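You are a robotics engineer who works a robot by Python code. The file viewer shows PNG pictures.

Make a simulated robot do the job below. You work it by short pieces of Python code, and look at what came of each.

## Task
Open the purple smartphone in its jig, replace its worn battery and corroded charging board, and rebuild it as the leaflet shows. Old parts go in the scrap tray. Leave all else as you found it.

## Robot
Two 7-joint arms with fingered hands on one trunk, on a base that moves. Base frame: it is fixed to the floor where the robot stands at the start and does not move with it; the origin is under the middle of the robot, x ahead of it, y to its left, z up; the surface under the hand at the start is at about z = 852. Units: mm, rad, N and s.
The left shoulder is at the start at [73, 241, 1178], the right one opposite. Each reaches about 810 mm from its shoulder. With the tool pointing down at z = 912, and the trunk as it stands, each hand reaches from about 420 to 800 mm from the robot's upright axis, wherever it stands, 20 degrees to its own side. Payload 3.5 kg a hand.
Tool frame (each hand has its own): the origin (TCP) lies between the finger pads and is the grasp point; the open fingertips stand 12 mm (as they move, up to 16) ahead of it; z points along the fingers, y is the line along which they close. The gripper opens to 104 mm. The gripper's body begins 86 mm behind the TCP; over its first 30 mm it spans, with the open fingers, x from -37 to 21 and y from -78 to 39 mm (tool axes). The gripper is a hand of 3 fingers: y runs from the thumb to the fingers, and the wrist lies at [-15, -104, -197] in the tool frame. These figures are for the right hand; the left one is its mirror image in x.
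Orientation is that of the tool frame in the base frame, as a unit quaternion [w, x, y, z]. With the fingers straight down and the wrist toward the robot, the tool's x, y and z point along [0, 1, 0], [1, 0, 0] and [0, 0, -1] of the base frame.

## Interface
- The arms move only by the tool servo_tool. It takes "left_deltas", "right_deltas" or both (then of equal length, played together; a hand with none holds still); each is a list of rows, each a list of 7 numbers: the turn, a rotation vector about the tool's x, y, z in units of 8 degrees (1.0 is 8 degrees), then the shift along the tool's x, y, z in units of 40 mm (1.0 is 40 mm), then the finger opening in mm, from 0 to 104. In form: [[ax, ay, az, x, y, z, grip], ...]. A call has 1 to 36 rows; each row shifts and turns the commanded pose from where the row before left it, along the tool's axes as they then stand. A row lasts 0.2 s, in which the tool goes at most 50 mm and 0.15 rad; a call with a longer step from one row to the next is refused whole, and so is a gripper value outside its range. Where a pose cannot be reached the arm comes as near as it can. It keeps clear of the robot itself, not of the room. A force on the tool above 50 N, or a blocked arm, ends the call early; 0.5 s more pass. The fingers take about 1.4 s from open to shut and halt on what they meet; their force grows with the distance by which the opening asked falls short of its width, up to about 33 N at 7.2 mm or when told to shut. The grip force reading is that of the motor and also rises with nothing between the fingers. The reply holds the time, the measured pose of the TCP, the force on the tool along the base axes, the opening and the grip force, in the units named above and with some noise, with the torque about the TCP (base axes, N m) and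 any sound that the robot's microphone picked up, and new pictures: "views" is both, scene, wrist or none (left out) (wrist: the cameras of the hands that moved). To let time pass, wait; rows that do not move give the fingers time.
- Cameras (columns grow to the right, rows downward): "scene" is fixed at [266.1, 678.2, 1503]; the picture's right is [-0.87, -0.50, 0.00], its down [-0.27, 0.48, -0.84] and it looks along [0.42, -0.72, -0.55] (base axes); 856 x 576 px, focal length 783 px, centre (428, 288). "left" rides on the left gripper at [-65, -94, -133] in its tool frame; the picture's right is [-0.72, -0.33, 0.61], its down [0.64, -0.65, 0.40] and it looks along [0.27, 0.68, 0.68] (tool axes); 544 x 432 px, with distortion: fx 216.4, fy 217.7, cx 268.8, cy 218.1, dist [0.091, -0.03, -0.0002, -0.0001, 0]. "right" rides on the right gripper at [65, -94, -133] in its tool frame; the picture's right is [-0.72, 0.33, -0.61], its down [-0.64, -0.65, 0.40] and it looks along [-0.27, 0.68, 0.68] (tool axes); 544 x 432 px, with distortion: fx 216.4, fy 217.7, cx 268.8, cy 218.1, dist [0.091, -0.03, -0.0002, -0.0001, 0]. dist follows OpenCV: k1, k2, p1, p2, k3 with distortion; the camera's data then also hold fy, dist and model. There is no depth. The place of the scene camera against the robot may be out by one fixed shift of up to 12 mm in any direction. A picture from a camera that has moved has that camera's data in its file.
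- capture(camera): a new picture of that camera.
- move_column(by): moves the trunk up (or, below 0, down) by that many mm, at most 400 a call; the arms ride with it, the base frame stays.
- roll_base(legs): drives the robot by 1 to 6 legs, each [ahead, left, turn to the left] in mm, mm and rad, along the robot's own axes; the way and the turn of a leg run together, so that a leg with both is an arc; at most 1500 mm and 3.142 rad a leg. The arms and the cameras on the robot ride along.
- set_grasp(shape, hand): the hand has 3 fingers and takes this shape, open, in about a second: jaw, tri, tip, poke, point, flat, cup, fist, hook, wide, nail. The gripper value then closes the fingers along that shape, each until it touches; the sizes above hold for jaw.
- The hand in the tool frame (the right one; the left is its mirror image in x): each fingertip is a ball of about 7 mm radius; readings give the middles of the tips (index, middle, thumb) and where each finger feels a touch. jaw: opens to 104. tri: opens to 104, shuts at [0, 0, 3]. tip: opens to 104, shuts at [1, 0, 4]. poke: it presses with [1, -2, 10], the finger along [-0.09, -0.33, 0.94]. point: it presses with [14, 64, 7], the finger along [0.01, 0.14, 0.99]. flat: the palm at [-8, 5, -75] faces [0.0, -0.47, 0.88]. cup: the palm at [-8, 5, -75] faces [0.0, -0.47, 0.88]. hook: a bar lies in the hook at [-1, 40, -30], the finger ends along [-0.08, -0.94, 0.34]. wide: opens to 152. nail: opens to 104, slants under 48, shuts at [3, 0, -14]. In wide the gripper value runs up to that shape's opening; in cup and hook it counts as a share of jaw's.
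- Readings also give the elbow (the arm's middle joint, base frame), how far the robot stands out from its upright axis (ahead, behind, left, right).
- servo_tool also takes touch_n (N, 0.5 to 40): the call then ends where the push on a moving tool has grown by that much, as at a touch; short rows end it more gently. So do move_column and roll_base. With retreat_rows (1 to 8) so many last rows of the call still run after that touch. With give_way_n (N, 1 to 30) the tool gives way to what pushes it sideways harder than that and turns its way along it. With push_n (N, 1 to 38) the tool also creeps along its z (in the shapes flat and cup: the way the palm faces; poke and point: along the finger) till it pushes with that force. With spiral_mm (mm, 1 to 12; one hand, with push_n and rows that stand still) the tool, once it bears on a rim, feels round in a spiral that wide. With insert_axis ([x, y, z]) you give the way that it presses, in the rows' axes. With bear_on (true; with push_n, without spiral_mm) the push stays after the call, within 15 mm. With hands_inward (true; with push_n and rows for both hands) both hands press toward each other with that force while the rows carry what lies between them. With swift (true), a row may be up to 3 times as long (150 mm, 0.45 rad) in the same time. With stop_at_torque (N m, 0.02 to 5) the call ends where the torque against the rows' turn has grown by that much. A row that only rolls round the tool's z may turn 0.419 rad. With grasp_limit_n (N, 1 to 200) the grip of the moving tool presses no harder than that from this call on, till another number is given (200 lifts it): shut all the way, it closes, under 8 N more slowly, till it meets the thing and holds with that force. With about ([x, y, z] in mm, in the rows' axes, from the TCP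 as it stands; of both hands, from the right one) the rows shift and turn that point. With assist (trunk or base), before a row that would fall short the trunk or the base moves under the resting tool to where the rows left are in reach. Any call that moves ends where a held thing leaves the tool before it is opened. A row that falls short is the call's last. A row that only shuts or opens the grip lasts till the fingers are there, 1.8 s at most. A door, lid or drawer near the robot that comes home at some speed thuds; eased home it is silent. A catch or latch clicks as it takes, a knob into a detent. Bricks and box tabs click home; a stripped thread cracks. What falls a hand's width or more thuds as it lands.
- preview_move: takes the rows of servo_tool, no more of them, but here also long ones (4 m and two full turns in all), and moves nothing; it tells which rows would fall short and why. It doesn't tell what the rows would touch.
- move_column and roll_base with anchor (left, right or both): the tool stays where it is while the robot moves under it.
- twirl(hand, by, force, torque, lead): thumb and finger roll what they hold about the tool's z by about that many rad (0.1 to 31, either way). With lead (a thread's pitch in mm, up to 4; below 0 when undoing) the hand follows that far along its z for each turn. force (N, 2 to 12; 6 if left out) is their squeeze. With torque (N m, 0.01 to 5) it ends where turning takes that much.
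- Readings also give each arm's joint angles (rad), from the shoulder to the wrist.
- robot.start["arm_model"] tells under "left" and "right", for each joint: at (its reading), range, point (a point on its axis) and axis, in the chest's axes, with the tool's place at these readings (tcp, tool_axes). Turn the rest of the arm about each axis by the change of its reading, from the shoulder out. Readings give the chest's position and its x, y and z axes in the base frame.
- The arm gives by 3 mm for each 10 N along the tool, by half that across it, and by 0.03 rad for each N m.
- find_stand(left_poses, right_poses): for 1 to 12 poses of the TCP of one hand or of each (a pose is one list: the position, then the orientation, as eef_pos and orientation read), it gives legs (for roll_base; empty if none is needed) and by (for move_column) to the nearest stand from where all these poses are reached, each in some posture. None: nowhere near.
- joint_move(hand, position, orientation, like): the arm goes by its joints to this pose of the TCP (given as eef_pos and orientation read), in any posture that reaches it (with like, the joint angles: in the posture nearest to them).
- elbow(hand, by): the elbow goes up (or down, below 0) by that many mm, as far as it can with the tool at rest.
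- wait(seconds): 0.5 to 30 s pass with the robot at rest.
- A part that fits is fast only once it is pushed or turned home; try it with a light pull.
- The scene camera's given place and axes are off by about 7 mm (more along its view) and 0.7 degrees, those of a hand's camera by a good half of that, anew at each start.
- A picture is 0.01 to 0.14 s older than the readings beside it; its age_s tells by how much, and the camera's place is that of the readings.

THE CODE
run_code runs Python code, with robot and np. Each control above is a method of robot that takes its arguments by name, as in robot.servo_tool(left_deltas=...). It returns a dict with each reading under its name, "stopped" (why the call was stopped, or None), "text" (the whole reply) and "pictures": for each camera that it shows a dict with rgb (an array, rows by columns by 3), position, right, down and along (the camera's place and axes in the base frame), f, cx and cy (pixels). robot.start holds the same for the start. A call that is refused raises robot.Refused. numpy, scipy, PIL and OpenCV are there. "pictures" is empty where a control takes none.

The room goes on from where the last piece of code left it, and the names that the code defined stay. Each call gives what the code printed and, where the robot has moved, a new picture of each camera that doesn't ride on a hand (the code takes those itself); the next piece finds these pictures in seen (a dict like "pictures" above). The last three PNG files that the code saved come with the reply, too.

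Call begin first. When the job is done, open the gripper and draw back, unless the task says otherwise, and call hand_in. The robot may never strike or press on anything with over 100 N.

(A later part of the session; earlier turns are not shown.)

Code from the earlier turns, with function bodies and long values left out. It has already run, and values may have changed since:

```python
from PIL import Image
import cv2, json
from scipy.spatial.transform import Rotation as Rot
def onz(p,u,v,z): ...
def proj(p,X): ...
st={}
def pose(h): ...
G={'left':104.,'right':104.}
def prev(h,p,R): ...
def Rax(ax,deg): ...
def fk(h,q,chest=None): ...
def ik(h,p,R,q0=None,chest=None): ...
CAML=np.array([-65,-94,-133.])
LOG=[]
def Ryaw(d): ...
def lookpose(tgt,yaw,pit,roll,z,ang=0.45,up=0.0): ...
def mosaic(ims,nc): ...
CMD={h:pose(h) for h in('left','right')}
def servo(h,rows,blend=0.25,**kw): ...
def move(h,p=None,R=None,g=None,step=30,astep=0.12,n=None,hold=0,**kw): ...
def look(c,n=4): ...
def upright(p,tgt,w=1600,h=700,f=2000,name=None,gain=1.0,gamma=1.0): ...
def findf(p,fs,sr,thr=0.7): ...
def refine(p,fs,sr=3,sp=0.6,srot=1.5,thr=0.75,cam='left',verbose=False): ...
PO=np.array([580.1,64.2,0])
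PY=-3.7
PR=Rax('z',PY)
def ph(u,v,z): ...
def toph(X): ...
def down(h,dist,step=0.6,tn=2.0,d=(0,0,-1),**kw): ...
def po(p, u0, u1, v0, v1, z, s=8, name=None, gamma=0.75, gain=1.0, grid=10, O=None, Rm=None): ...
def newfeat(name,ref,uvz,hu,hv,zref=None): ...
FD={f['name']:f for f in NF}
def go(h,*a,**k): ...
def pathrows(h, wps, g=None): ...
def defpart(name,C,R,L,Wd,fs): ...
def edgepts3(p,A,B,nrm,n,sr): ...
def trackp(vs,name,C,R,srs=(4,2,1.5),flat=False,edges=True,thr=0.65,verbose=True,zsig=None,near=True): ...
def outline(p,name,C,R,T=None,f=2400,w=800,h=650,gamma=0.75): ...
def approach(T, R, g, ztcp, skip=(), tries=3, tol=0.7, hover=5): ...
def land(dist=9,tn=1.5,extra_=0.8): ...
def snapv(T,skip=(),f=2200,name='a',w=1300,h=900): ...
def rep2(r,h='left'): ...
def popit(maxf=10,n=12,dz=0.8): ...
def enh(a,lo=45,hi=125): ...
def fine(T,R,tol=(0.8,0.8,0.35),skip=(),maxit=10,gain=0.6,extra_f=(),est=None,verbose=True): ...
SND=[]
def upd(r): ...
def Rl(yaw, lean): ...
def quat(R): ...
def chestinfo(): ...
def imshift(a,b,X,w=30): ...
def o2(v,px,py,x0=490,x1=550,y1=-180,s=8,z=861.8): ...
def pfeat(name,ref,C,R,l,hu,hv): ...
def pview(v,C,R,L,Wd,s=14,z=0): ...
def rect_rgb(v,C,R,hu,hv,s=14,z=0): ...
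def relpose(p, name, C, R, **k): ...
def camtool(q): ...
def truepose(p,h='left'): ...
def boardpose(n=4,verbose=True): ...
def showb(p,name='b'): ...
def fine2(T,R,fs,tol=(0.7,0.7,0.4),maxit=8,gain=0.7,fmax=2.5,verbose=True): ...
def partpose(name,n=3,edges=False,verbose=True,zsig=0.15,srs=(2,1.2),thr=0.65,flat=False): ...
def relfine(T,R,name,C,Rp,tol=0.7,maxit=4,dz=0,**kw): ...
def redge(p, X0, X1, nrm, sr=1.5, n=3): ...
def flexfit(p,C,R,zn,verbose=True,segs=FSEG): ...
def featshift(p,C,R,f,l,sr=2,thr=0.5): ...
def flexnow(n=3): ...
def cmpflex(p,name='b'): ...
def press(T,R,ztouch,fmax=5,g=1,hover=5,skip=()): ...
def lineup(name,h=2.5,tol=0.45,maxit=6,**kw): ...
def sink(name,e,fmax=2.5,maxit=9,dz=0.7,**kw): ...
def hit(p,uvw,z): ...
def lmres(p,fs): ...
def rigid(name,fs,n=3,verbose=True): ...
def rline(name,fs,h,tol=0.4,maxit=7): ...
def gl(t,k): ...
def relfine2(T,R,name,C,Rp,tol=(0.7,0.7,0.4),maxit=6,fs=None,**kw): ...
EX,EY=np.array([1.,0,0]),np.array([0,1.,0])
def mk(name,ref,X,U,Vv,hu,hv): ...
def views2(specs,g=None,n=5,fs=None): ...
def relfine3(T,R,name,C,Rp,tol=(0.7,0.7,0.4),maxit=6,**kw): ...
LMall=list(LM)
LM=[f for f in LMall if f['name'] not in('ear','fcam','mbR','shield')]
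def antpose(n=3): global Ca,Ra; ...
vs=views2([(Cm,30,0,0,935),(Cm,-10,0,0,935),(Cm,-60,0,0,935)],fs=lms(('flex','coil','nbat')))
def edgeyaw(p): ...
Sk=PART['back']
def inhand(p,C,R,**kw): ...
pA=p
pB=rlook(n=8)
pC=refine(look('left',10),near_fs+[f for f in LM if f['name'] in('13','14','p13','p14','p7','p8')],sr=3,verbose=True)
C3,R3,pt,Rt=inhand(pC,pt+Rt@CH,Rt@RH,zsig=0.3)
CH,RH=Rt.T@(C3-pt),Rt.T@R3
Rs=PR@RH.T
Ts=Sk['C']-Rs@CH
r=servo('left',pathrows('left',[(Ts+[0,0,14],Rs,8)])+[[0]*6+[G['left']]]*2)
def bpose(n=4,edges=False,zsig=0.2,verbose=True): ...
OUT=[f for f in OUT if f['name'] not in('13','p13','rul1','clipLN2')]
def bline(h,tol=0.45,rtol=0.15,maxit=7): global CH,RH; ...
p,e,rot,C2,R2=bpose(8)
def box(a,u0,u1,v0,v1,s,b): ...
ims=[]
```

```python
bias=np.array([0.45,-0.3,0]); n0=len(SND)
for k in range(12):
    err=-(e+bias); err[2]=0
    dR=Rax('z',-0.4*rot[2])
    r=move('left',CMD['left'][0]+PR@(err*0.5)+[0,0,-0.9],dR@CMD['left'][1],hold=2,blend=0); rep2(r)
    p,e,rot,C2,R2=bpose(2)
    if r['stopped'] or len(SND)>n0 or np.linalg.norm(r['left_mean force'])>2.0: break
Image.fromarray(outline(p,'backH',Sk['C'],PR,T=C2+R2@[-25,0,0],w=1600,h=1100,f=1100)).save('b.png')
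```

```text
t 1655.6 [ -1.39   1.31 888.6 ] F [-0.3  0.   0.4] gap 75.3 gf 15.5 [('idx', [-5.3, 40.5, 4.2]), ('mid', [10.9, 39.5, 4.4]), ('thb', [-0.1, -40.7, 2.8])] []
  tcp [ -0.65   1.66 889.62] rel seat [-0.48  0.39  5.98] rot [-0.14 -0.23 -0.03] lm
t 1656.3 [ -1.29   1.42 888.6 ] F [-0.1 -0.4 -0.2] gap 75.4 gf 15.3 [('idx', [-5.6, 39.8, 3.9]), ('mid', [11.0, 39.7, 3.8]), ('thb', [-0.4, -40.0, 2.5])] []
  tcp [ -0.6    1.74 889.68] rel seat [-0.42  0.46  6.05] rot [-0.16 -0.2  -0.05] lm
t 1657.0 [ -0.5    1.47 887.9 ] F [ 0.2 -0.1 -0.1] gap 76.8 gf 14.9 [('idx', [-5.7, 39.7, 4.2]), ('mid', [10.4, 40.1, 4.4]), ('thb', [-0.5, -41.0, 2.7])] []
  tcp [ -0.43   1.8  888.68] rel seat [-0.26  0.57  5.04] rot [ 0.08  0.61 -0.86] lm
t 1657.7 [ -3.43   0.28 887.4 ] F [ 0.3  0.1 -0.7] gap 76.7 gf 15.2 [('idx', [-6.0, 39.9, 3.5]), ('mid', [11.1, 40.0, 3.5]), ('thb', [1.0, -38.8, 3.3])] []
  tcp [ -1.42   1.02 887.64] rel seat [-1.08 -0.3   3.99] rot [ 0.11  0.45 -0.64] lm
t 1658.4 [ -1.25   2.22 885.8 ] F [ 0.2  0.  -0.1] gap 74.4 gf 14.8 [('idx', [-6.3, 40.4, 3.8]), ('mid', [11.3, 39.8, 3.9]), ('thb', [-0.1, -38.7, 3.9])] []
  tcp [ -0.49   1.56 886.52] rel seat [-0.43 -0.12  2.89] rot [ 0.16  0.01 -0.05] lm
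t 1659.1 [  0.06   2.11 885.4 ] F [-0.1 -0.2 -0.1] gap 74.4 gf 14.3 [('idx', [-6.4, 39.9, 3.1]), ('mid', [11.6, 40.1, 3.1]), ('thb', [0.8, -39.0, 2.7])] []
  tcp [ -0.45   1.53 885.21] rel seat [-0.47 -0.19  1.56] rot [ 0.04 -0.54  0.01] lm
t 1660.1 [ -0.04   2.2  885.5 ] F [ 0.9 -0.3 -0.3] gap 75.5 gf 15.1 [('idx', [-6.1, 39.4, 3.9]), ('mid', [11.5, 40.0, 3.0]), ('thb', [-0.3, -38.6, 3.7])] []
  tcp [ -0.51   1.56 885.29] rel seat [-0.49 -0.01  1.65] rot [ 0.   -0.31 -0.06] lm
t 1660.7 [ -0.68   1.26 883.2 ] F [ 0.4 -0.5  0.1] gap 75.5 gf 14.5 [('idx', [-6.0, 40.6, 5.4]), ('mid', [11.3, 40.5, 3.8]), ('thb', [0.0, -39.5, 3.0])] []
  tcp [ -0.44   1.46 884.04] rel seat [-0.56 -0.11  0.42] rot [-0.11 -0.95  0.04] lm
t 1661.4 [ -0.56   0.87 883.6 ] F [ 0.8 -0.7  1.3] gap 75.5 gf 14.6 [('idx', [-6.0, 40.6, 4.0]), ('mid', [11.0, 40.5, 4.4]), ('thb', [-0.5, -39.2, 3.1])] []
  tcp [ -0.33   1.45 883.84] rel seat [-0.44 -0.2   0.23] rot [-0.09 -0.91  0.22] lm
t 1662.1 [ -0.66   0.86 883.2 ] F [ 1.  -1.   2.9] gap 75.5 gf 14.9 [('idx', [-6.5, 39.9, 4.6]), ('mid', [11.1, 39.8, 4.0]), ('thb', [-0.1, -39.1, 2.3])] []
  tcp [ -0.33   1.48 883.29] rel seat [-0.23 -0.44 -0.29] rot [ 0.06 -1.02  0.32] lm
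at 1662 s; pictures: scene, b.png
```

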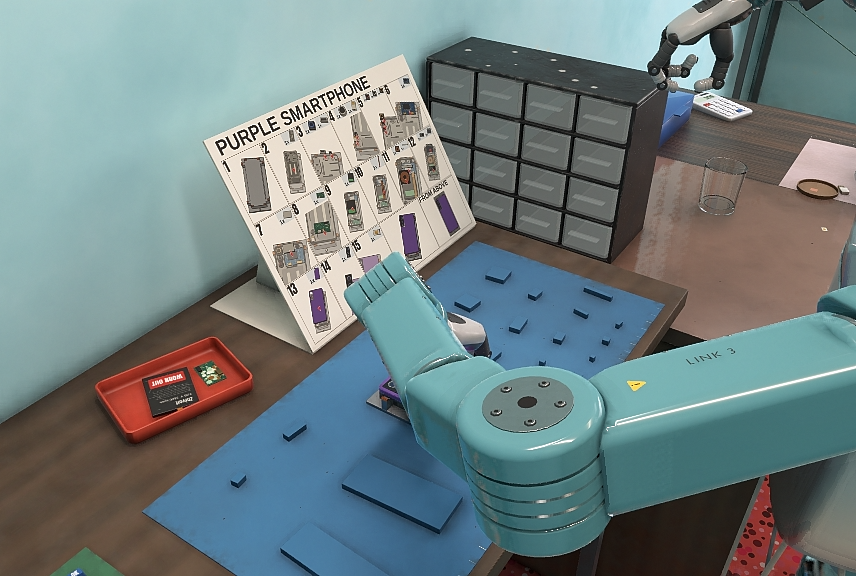

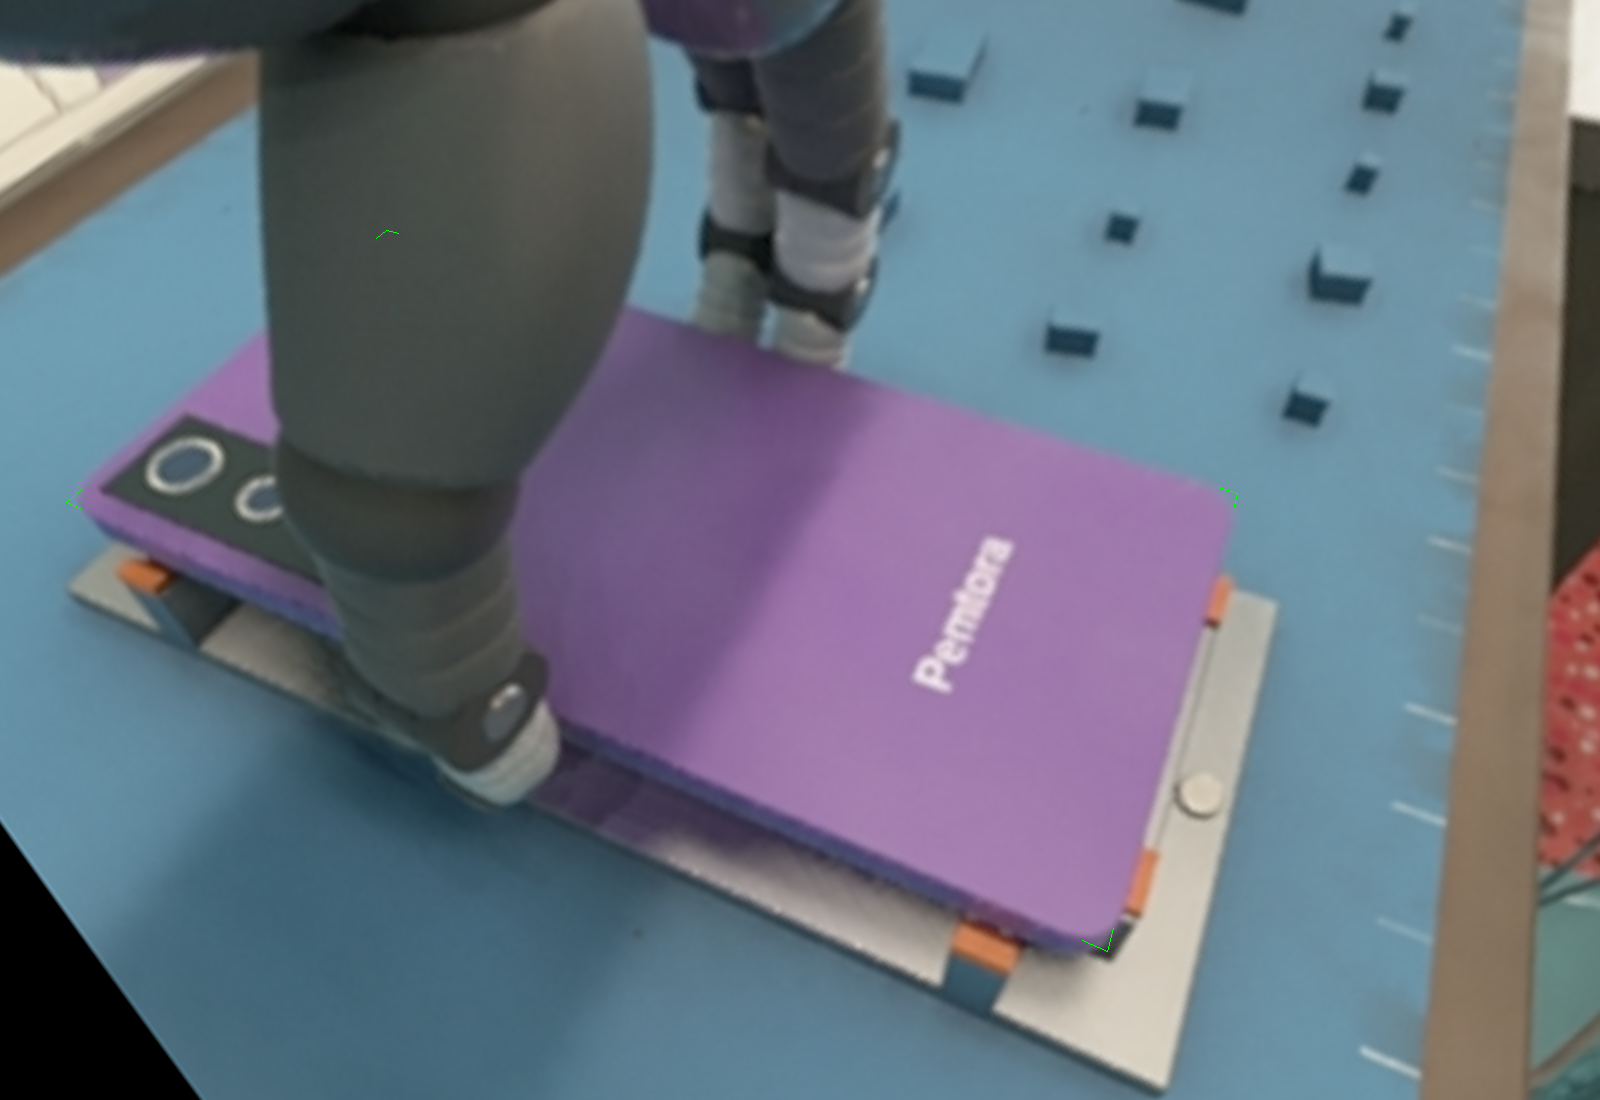

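```python
r=move('left',g=92,hold=3,blend=0); rep2(r)
p,e,rot,C2,R2=bpose(4)
r=move('left',CMD['left'][0]+[0,0,45],step=8,hold=1); rep2(r)
Cm0=ph(0,0,883.6)
LMo=[f for f in LMall if f['name'] in('13','14','p13','p14','p7','p8')]+OUT
vk=views2([(Cm0,-80,0,0,950),(Cm0,-35,0,0,950),(Cm0,10,0,0,950),(Cm0,55,0,0,950)],fs=LMo,g=60)
for v in vk: print([f['name'] for f,_,_ in findf(v,LMo,2,0.75)], v.get('d'))
Ck2,Rk2=trackp(vk,'backH',Sk['C'],PR,srs=(3,1.5),edges=True,near=False)
ims=[]
for v in vk[:3]:
    a=po(v,-95,95,-50,50,883.6,s=6); box(a,-95,95,-50,50,6,(83.65,39.75,-83.65,-39.75)); ims.append(a)
Image.fromarray(mosaic(ims,3)).save('b.png')
```

```text
t 1663.9 [ -0.66   0.86 879.8 ] F [ 0.3 -0.4  0.8] gap 92.5 gf 0.0 [] []
  tcp [ -0.84   2.27 881.7 ] rel seat [-0.19 -0.85 -1.98] rot [-0.7   0.64 -0.19] lm
t 1665.6 [ -0.53   1.97 925.8 ] F [-0.4 -0.1 -0.1] gap 92.5 gf 0.1 [] []
['rul3', 'rsA', 'rsB', 'rsC', 'rsD', 'rsE', 'rsF'] [-0.24 -0.07 -0.17 -0.41  0.36  0.42]
['13', '14', 'p13', 'p14', 'p7', 'p8', 'jigC', 'rsA', 'rsC', 'rsE', 'rsF'] [-0.26  0.46 -0.38  0.94 -3.03  0.49]
['13', 'p13', 'p14', 'jigC'] [ 1.02  0.49 -0.46  3.09 -0.01  1.85]
['jigC', 'rul2'] [ 0.19  0.14  1.42 -0.38 -0.39 -0.3 ]
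backH C [579.43  63.98 883.66] rel seat [-0.65 -0.26  0.06] rot [-0.77 -0.68  0.09] nf 14 [0.98 0.99 0.95 0.97 0.99 0.99 0.94 0.96 0.99 0.99 0.93 0.94 0.99 0.99] ne 111 med 0.48
at 1676 s; pictures: scene, b.png
```

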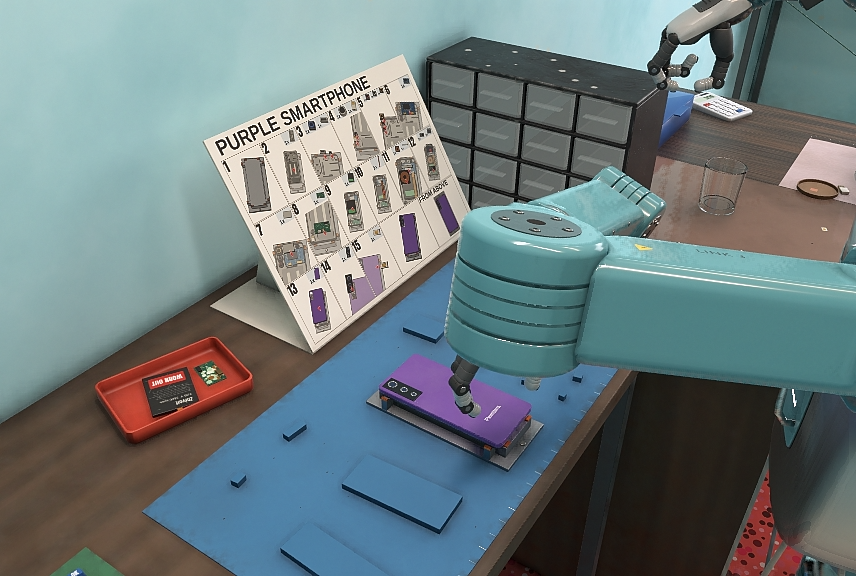

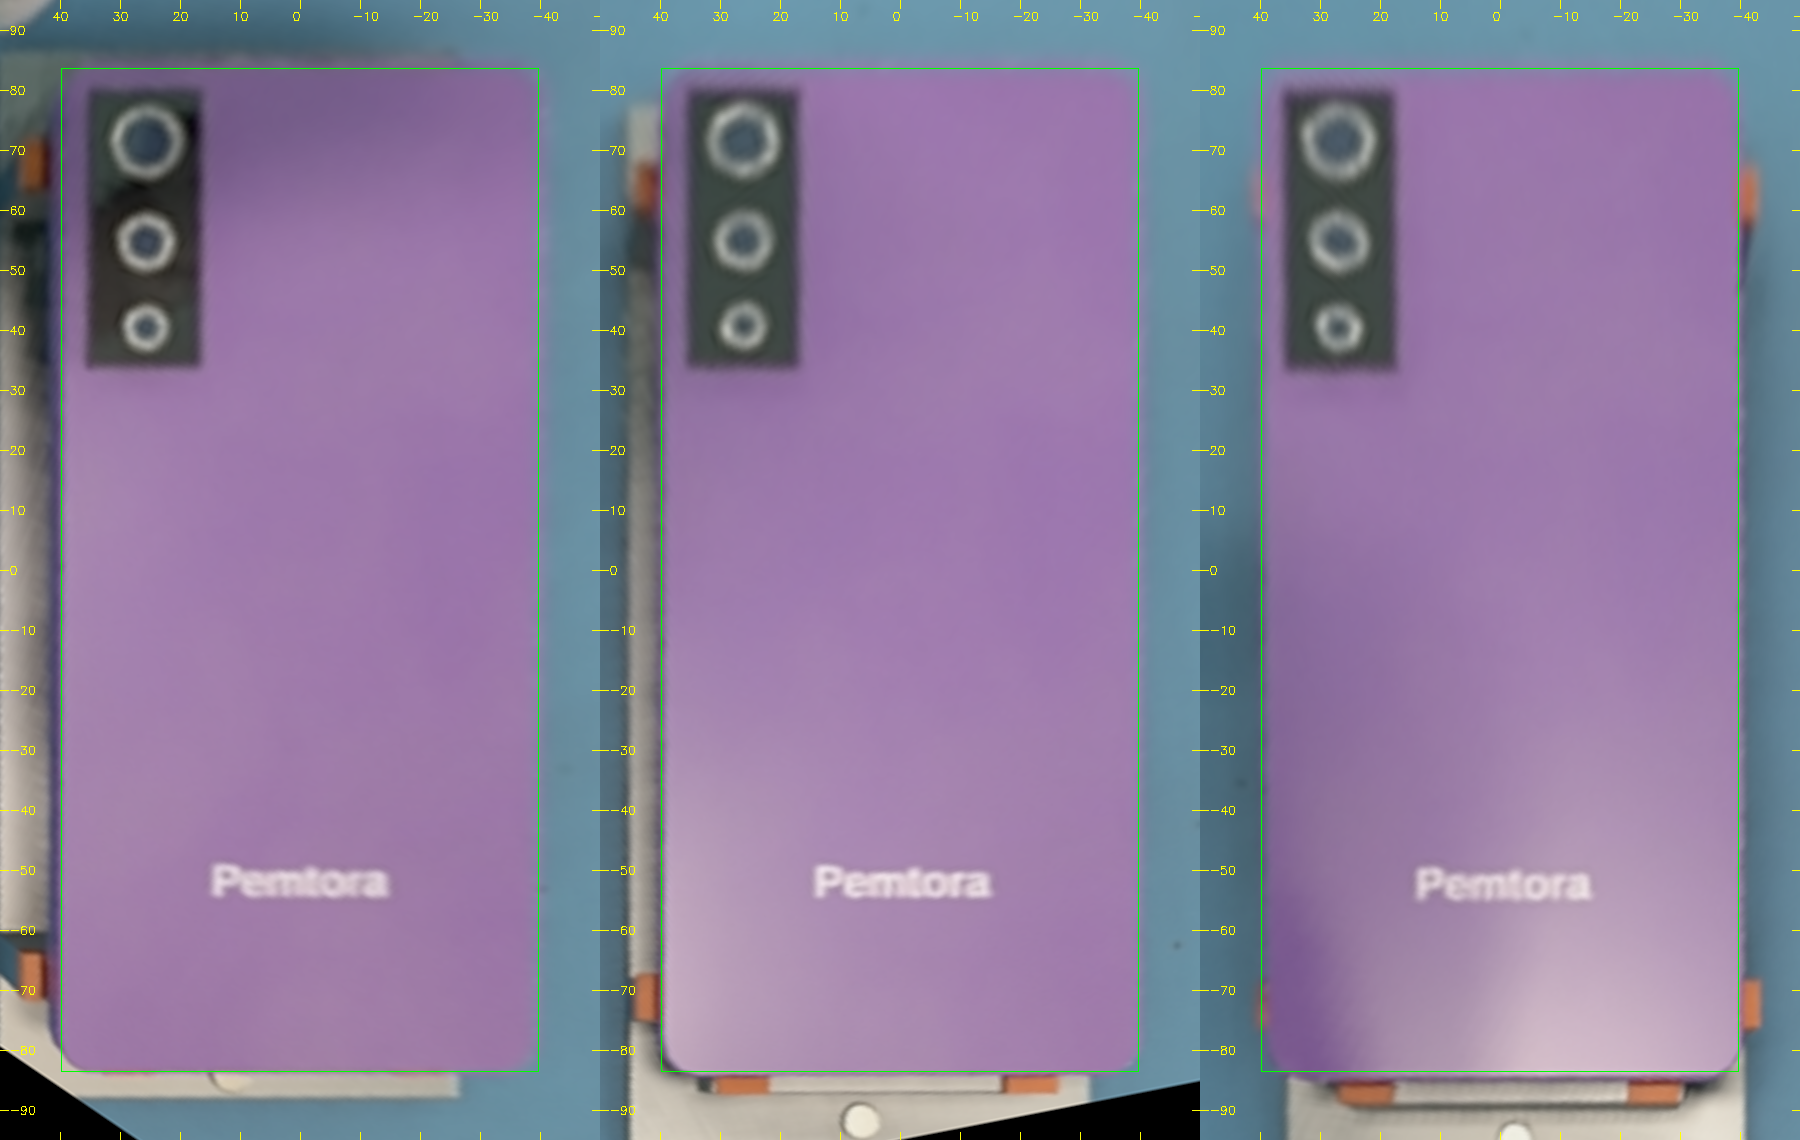

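```python
Cs_=ph(10,-40,880)
specs=[(Cs_,86,25,0,915),(ph(45,-40,880),110,25,0,915),(ph(10,40,880),-70,28,0,915)]
for s_ in specs:
    pp,RR=lookpose(*s_,0.45); print(pp,pp+RR@CAML,pp+RR@[15,-104,-197],ik('left',pp,RR)[1])
print(st['left_joint angles'])
```

```text
[508.26  16.16 915.  ] [ 563.24 -129.43  995.81] [ 480.92 -159.87 1049.59] 0.5642138865671827
[553.08 -17.68 915.  ] [ 662.52 -128.32  995.81] [ 599.7  -189.61 1049.59] 8.76160484680842
[661.1  145.28 915.  ] [550.28 259.72 988.3 ] [ 612.16  323.61 1040.12] 0.027667300124379474
[1.911, 0.637, -1.908, 2.274, 1.206, -1.852, 2.571]
at 1676 s; pictures: none, as the robot has not moved
```

```python
go('left',g=15,hold=2)
vl=views2([(Cs_,80,25,0,922)],fs=LMo,g=15,n=10)
go('left',CMD['left'][0]+[0,0,25],step=15); go('left',[580,64,960],Ryaw(10),step=25)
vl+=views2([(ph(10,40,880),-62,28,0,922)],fs=LMo,g=15,n=10)
def side(v,vv_,s=9,flip=False):
    us=-92+(np.arange(int(184*s))+.5)/s; zs=892-(np.arange(int(26*s))+.5)/s
    Z,U=np.meshgrid(zs,us,indexing='ij'); X=PO+np.stack([U,np.full_like(U,vv_),Z],-1)@PR.T
    uv=proj(v,X).astype(np.float32); a=cv2.remap(v['rgb'].astype(np.float32),uv[...,0],uv[...,1],cv2.INTER_CUBIC)
    a=np.clip(255*np.clip(a/255,0,1)**0.6,0,255).astype(np.uint8).copy()
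    for z in (883.6,878):
        for u in range(-90,91,20): cv2.line(a,(int((u+92)*s),int((892-z)*s)),(int((u+95)*s),int((892-z)*s)),(0,255,0),1)
    return a
print(PO,['d' in v for v in vl])
Image.fromarray(np.vstack([side(vl[0],-39.75),side(vl[1],39.75)])).save('b.png')
Image.fromarray(np.vstack([upright(vl[0],Cs_,w=1800,h=600,f=1500,gamma=0.6)['rgb'],upright(vl[1],ph(10,40,880),w=1800,h=600,f=1500,gamma=0.6)['rgb']])).save('a.png')
```

```text
[580.1  64.2   0. ] [True, True]
at 1688 s; pictures: scene, b.png, a.png
```

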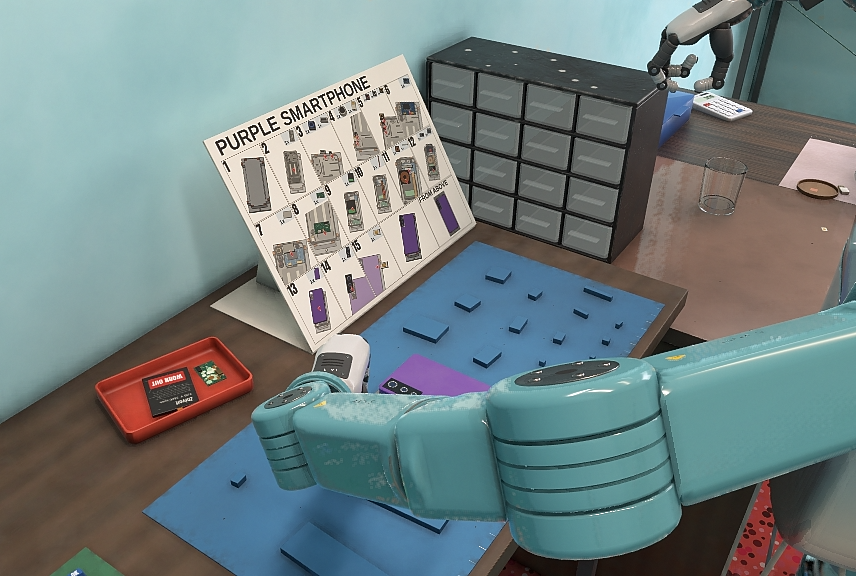

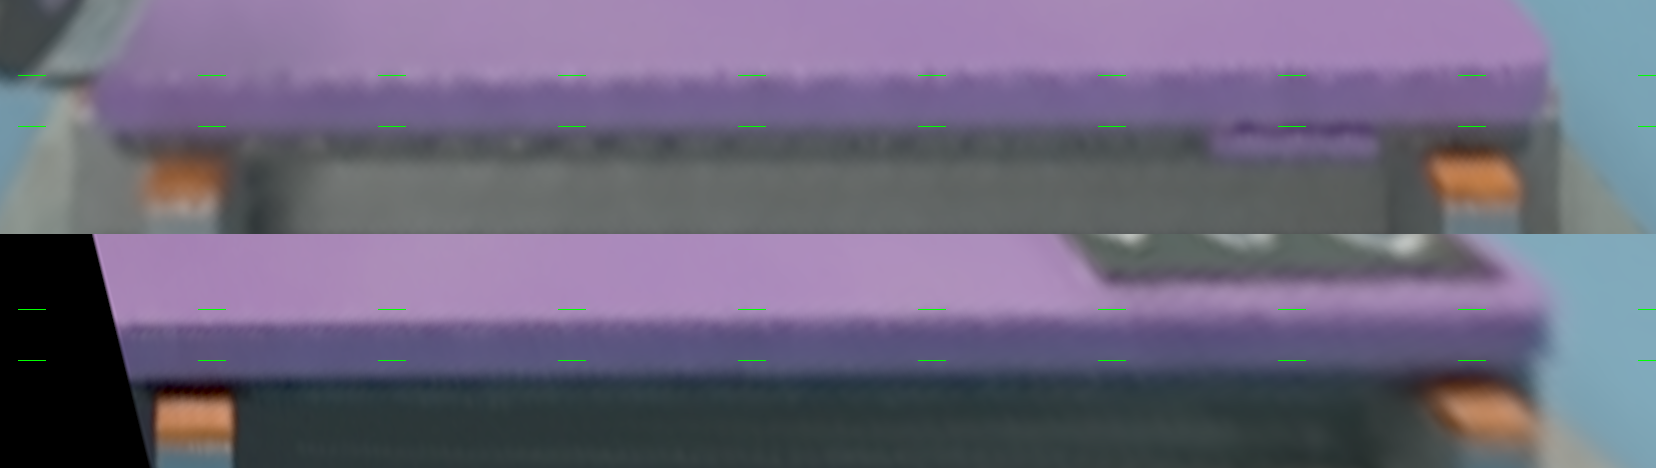

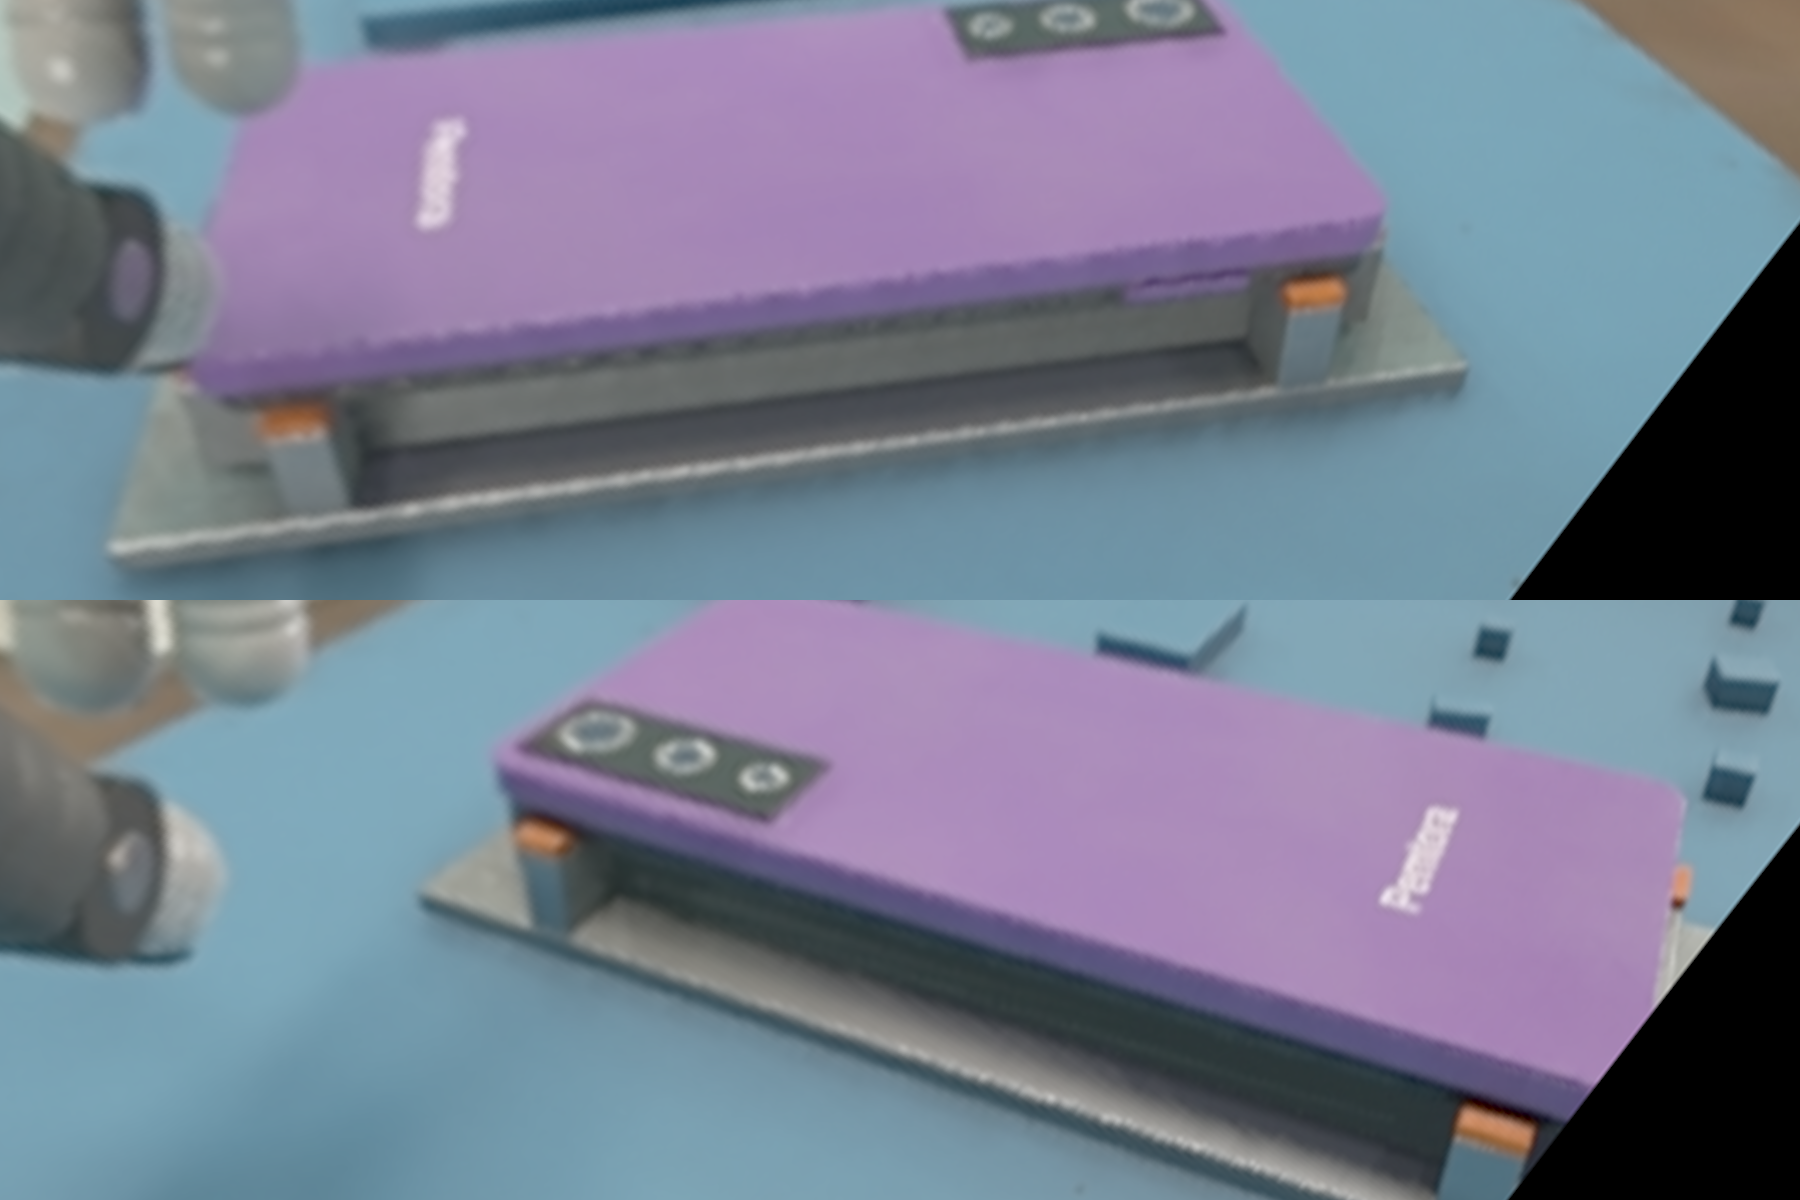

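```python
go('left',CMD['left'][0]+[0,0,25],step=15)
Rp=Ryaw(PY); T=ph(25,-4,895)
go('left',T+[0,0,45],Rp,g=20,step=25,hold=1); go('left',T+[0,0,6],step=8,hold=2)
n0=len(SND)
r=down('left',10,step=0.7,tn=1.2,blend=0); rep2(r)
LMo2=[f for f in LMall if f['name'] in('13','14','p13','p14','p7','p8','clipRF')]+OUT
def bp2(n=4):
    p=refine(look('left',n),LMo2,sr=3); C2,R2=trackp([p],'backH',Ck2,Rk2,srs=(2,1.2),edges=True,near=False,zsig=1.0); return p
pa=bp2()
z7=[[0,0,0,0,0,0,20.]]
r=servo('left',z7*3,push_n=2.5); rep2(r)
for k in range(3):
    if len(SND)>n0: break
    r=servo('left',[[0,0,0,0,0.4/40,0,20.]]*3+z7*2,push_n=2.5); rep2(r); p=bp2()
    if abs((PR.T@np.array(r['left_mean force']))[0])>2.0: break
Image.fromarray(np.vstack([side(pa,-39.75),side(p,-39.75)])).save('b.png')
Image.fromarray(upright(p,ph(20,-20,880),w=1600,h=1000,f=1200,gamma=0.7)['rgb']).save('a.png')
```

```text
t 1697.2 [ 28.41  14.76 919.6 ] F [-0.5  0.4  0.6] gap 19.6 gf 0.0 [] []
backH C [580.3   65.11 883.43] rel seat [ 0.14  0.92 -0.17] rot [-0.52 -0.37  0.01] nf 4 [0.98 0.97 0.83 0.65] ne 26 med 0.53
t 1698.3 [ 30.7   15.01 917.9 ] F [ 0.3 -0.1  0.1] gap 19.6 gf 0.0 [] []
t 1699.6 [ 31.96  15.59 911.4 ] F [ 0.4 -0.3 -0. ] gap 19.6 gf 0.1 [] []
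backH C [579.27  64.79 883.86] rel seat [-0.87  0.54  0.26] rot [-1.7  -0.15  0.08] nf 3 [0.98 0.97 0.92] ne 26 med 0.42
t 1701.1 [ 33.06  12.46 906.  ] F [-0.4  0.1 -0.1] gap 19.6 gf 0.1 [] []
backH C [580.04  64.87 883.53] rel seat [-0.1   0.66 -0.07] rot [-1.54  0.02  0.09] nf 3 [0.98 0.97 0.92] ne 27 med 0.44
t 1702.4 [ 35.22  13.2  903.2 ] F [-0.   0.1 -0. ] gap 19.6 gf 0.0 [] []
backH C [579.78  65.15 883.58] rel seat [-0.38  0.93 -0.02] rot [-1.33 -0.22  0.05] nf 3 [0.98 0.97 0.9 ] ne 25 med 0.58
at 1702 s; pictures: scene, b.png, a.png
```

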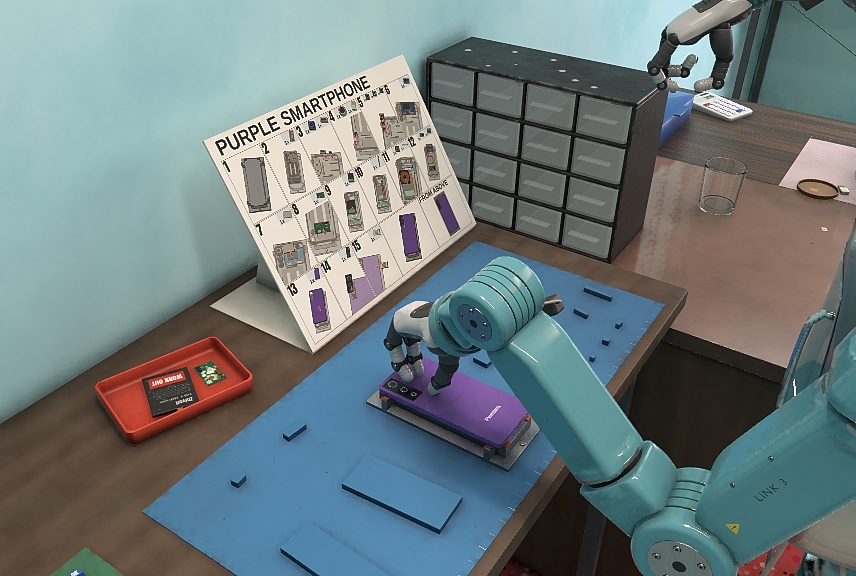

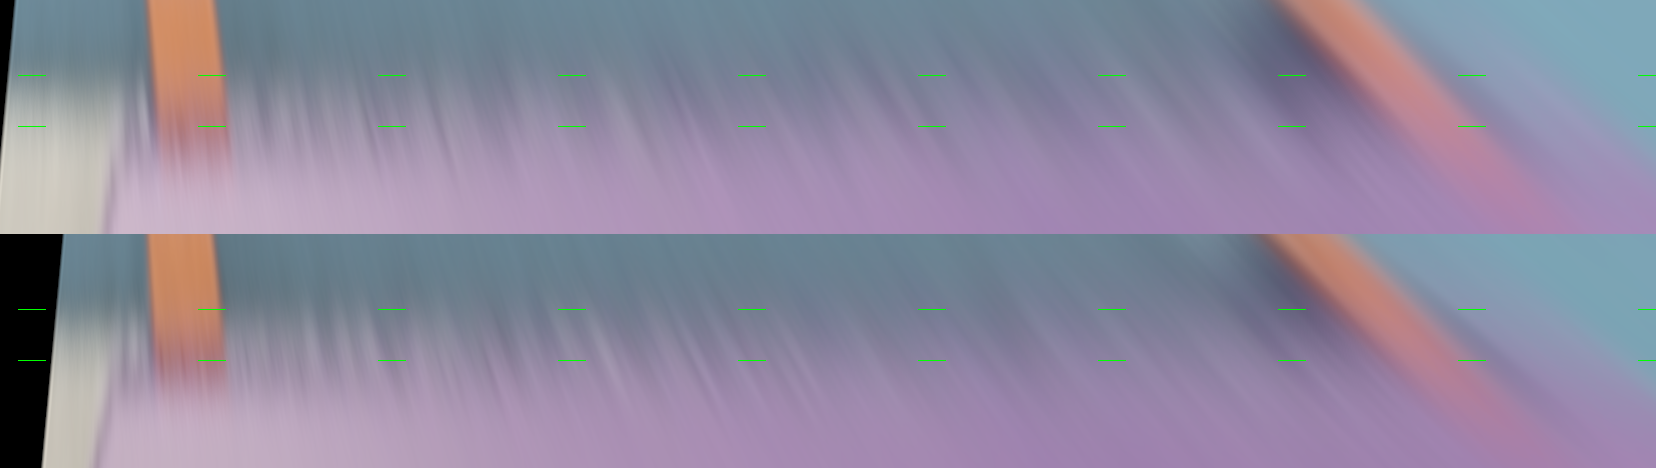

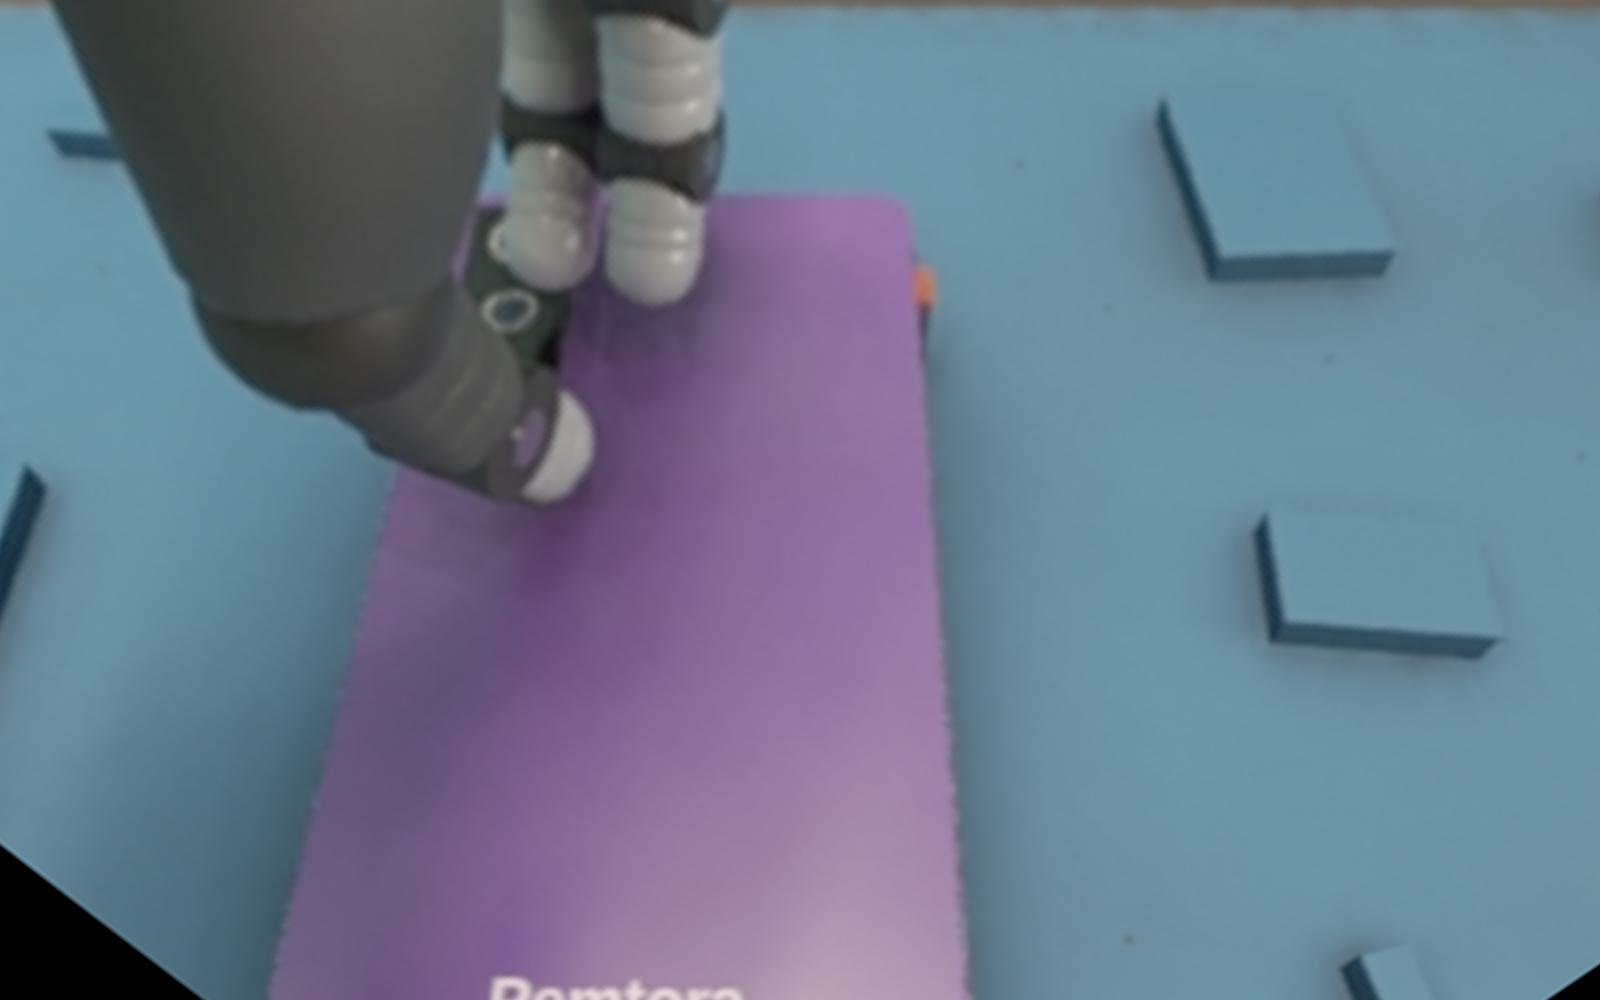

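```python
print(st['left_joint angles'],st['left_elbow'],pose('left')[0],np.degrees(Rot.from_matrix(pose('left')[1]@Rp.T).as_rotvec()))
print(LOG[-1][:1500])
print([t for t in LOG[-8:] if 'short' in t or 'reach' in t][:1])
qgood=[1.61,0.64,-1.8,1.85,0.74,-1.19,1.32]
print(ik('left',T+[0,0,90],Rp,q0=qgood), ik('left',T+[0,0,90],Rp))
```

```text
[0.473, 0.037, -0.023, 2.025, -2.869, 1.621, 2.991] [285.2, 145.1, 909.6] [616.1  75.1 903.2] [ -3.84  -5.65 -13.81]
time_s: 1702.4
left_eef_pos: [616.1, 75.1, 903.2]
left_orientation: [0.058, 0.805, 0.59, 0.013]
left_ft_force: [-0.3, 0.1, -0.1]
left_mean force: [-0.04, 0.09, -0.01]
left_moment: [0.01, -0.02, -0.05]
left_finger_gap: 19.6
left_finger_force: 0.0
left_shape: jaw
left_fingertips: [[-6.2, 16.9, 5.3], [11.0, 17.4, 3.5], [-0.3, -18.2, 3.3]]
left_joint angles: [0.473, 0.037, -0.023, 2.025, -2.869, 1.621, 2.991]
left_elbow: [285.2, 145.1, 909.6]
right_eef_pos: [477.3, -378.1, 1129.5]
right_orientation: [-0.001, 0.499, 0.867, -0.002]
right_ft_force: [0.6, 0.6, 0.1]
right_mean force: [0.04, 0.1, 0.16]
right_moment: [0.03, 0.0, 0.02]
right_finger_gap: 20.5
right_finger_force: 0.0
right_shape: nail
right_fingertips: [[2.3, 17.6, -13.8], [-9.1, -3.9, -47.0], [3.2, -17.6, -15.9]]
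right_joint angles: [1.806, 1.403, -1.082, 2.304, 1.716, -1.398, 0.435]
right_elbow: [235.7, -639.5, 1205.3]
left joints allow a turn about the tool's z of: [6.283, 0.0]
trunk travel left (down, up): [-283.0, 472.0]
robot x, y, heading: [90.3, -105.4, -0.001]
stands out: [581.0, 240.0, 298.0, 602.0]
chest position: [141.9, -105.6, 1187.2]
chest axes: [[0.9899, 0.0015, -0.1419], [-0.0015, 1.0, 0.0], [0.1419, 0.0002, 0.9899]]
["time_s: 1693.2\nleft_eef_pos: [617.5, 83.2, 942.8]\nleft_orientation: [0.06, 0.802, 0.594, 0.013]\nleft_ft_force: [0.1, 0.0, 0.2]\nleft_moment: [-0.01, -0.01, 0.02]\nleft_finger_gap: 19.6\nleft_finger_force: 0.0\nleft_shape: jaw\nleft_fingertips: [[-6.2, 16.9, 5.3], [11.0, 17.4, 3.5], [-0.3, -18.2, 3.3]]\nleft_joint angles: [0.569, 0.049, -0.002, 2.061, -2.852, 1.749, 3.023]\nleft_elbow: [311.1, 148.8, 922.1]\nleft hand out of reach, approached as far as the arm can: row 8 (row 8: joint 5, 7 at its end (1 is at the shoulder); short by 4.0 mm and 0.035 rad)\nright_eef_pos: [477.3, -377.7, 1129.7]\nright_orientation: [-0.001, 0.499, 0.867, -0.002]\nright_ft_force: [-0.6, 0.0, 0.2]\nright_moment: [-0.03, -0.02, -0.01]\nright_finger_gap: 20.5\nright_finger_force: 0.1\nright_shape: nail\nright_fingertips: [[2.3, 17.6, -13.8], [-9.1, -3.9, -47.0], [3.2, -17.6, -15.9]]\nright_joint angles: [1.806, 1.403, -1.082, 2.304, 1.716, -1.398, 0.435]\nright_elbow: [235.7, -639.5, 1205.3]\nleft joints allow a turn about the tool's z of: [6.283, 0.0]\ntrunk travel left (down, up): [-283.0, 472.0]\nrobot x, y, heading: [90.3, -105.4, -0.001]\nstands out: [583.0, 240.0, 301.0, 601.0]\nchest position: [141.9, -105.3, 1187.2]\nchest axes: [[0.9899, 0.0015, -0.1419], [-0.0016, 1.0, -0.0002], [0.1419, 0.0005, 0.9899]]"]
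(array([ 1.79,  0.82, -1.67,  2.08,  0.98, -1.29,  1.3 ]), 0.002000256180639867) (array([ 0.68,  0.  ,  0.09,  2.08, -2.86,  1.96,  3.  ]), 81.00200373849096)
at 1702 s; pictures: none, as the robot has not moved
```

```python
CMD['left']=pose('left')
p0,R0_=CMD['left']
r=go('left',p0+[0,10,40],Rax('z',-15)@R0_,step=12,hold=1); print(st['left_joint angles'],pose('left')[0])
Ph=np.array([540,230,1080.]); Rh=Ryaw(-55)
print(prev('left',Ph,Rh)[:600])
print(ik('left',Ph,Rh), ik('left',Ph,Ryaw(-20),q0=qgood))
```

```text
[0.609, 0.202, -0.024, 1.967, -2.527, 1.709, 2.904] [615.7  85.  941.4]
every row is in reach
left fingertips at the last pose, as now bent (base frame): [[545.0, 212.0, 1077.0], [559.0, 222.0, 1077.0], [530.0, 244.0, 1078.0]]
(array([ 0.91,  0.91, -0.04,  1.87, -1.6 ,  1.86,  2.78]), 0.0074153039793031774) (array([ 1.92,  1.45, -1.46,  2.13,  1.54, -1.22,  0.36]), 0.010184316797934408)
at 1704 s; pictures: scene
```

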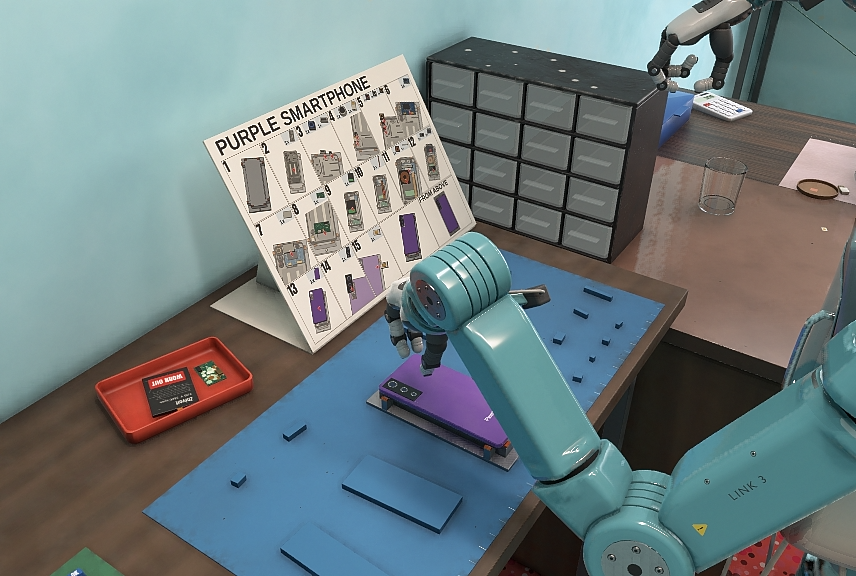

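```python
r=go('left',Ph,Rh,step=20,hold=1); qa=np.array(st['left_joint angles']); print(qa)
qb=ik('left',Ph,Ryaw(-20),q0=qgood)[0]
for t in np.linspace(0,1,9):
    pp,RR,_=fk('left',qa+(qb-qa)*t,None); print(round(t,2),pp.round(0),'cam',(pp+RR@CAML).round(0),'wrist',(pp+RR@[15,-104,-197]).round(0))
```

```text
[ 0.89  0.93 -0.04  1.87 -1.59  1.84  2.77]
0.0 [ 540.  231. 1076.] cam [ 433.  271. 1209.] wrist [ 493.  325. 1273.]
0.12 [ 544.  137. 1146.] cam [ 434.  252. 1221.] wrist [ 493.  299. 1291.]
0.25 [ 527.   70. 1232.] cam [ 437.  220. 1237.] wrist [ 490.  279. 1303.]
0.38 [ 528.   46. 1318.] cam [ 440.  186. 1261.] wrist [ 486.  265. 1308.]
0.5 [ 567.   62. 1372.] cam [ 451.  161. 1286.] wrist [ 480.  258. 1309.]
0.62 [ 627.  106. 1365.] cam [ 473.  154. 1297.] wrist [ 473.  257. 1306.]
0.75 [ 665.  160. 1289.] cam [ 490.  163. 1279.] wrist [ 466.  261. 1299.]
0.88 [ 638.  205. 1175.] cam [ 478.  180. 1242.] wrist [ 457.  269. 1290.]
1.0 [ 540.  230. 1080.] cam [ 429.  201. 1213.] wrist [ 447.  280. 1277.]
at 1706 s; pictures: scene
```

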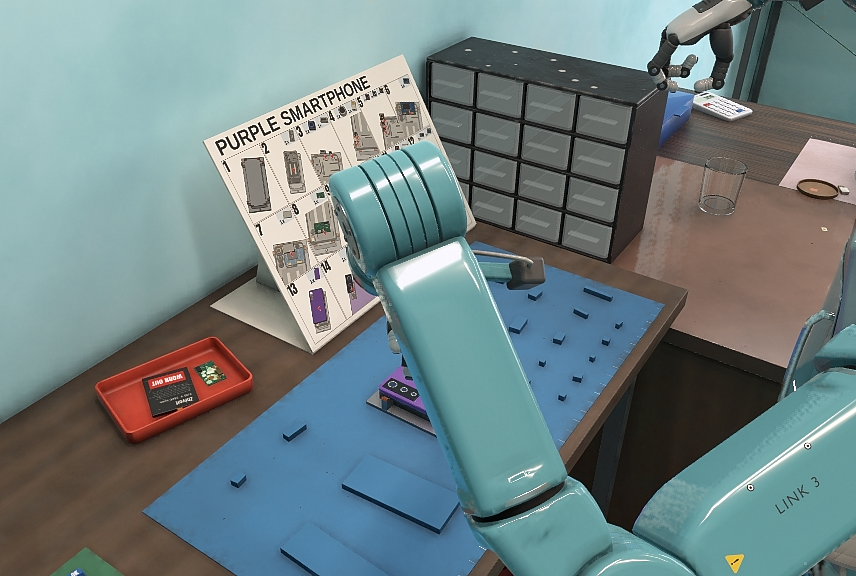

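```python
def quat(R): return list(map(float,np.roll(Rot.from_matrix(R).as_quat(),1)))
try:
    r=upd(robot.joint_move(hand='left',position=list(map(float,Ph)),orientation=quat(Ryaw(-20)),like=list(map(float,qb)))); print(r['stopped'])
except robot.Refused as ex: print('refused',ex)
CMD['left']=pose('left'); print(st['left_joint angles'],CMD['left'][0],st['left_elbow'])
```

```text
None
[1.679, 1.443, -1.225, 2.124, 1.515, -1.232, 0.361] [ 542.4  229.7 1080.9] [225.6, 430.5, 1200.1]
at 1712 s; pictures: scene
```

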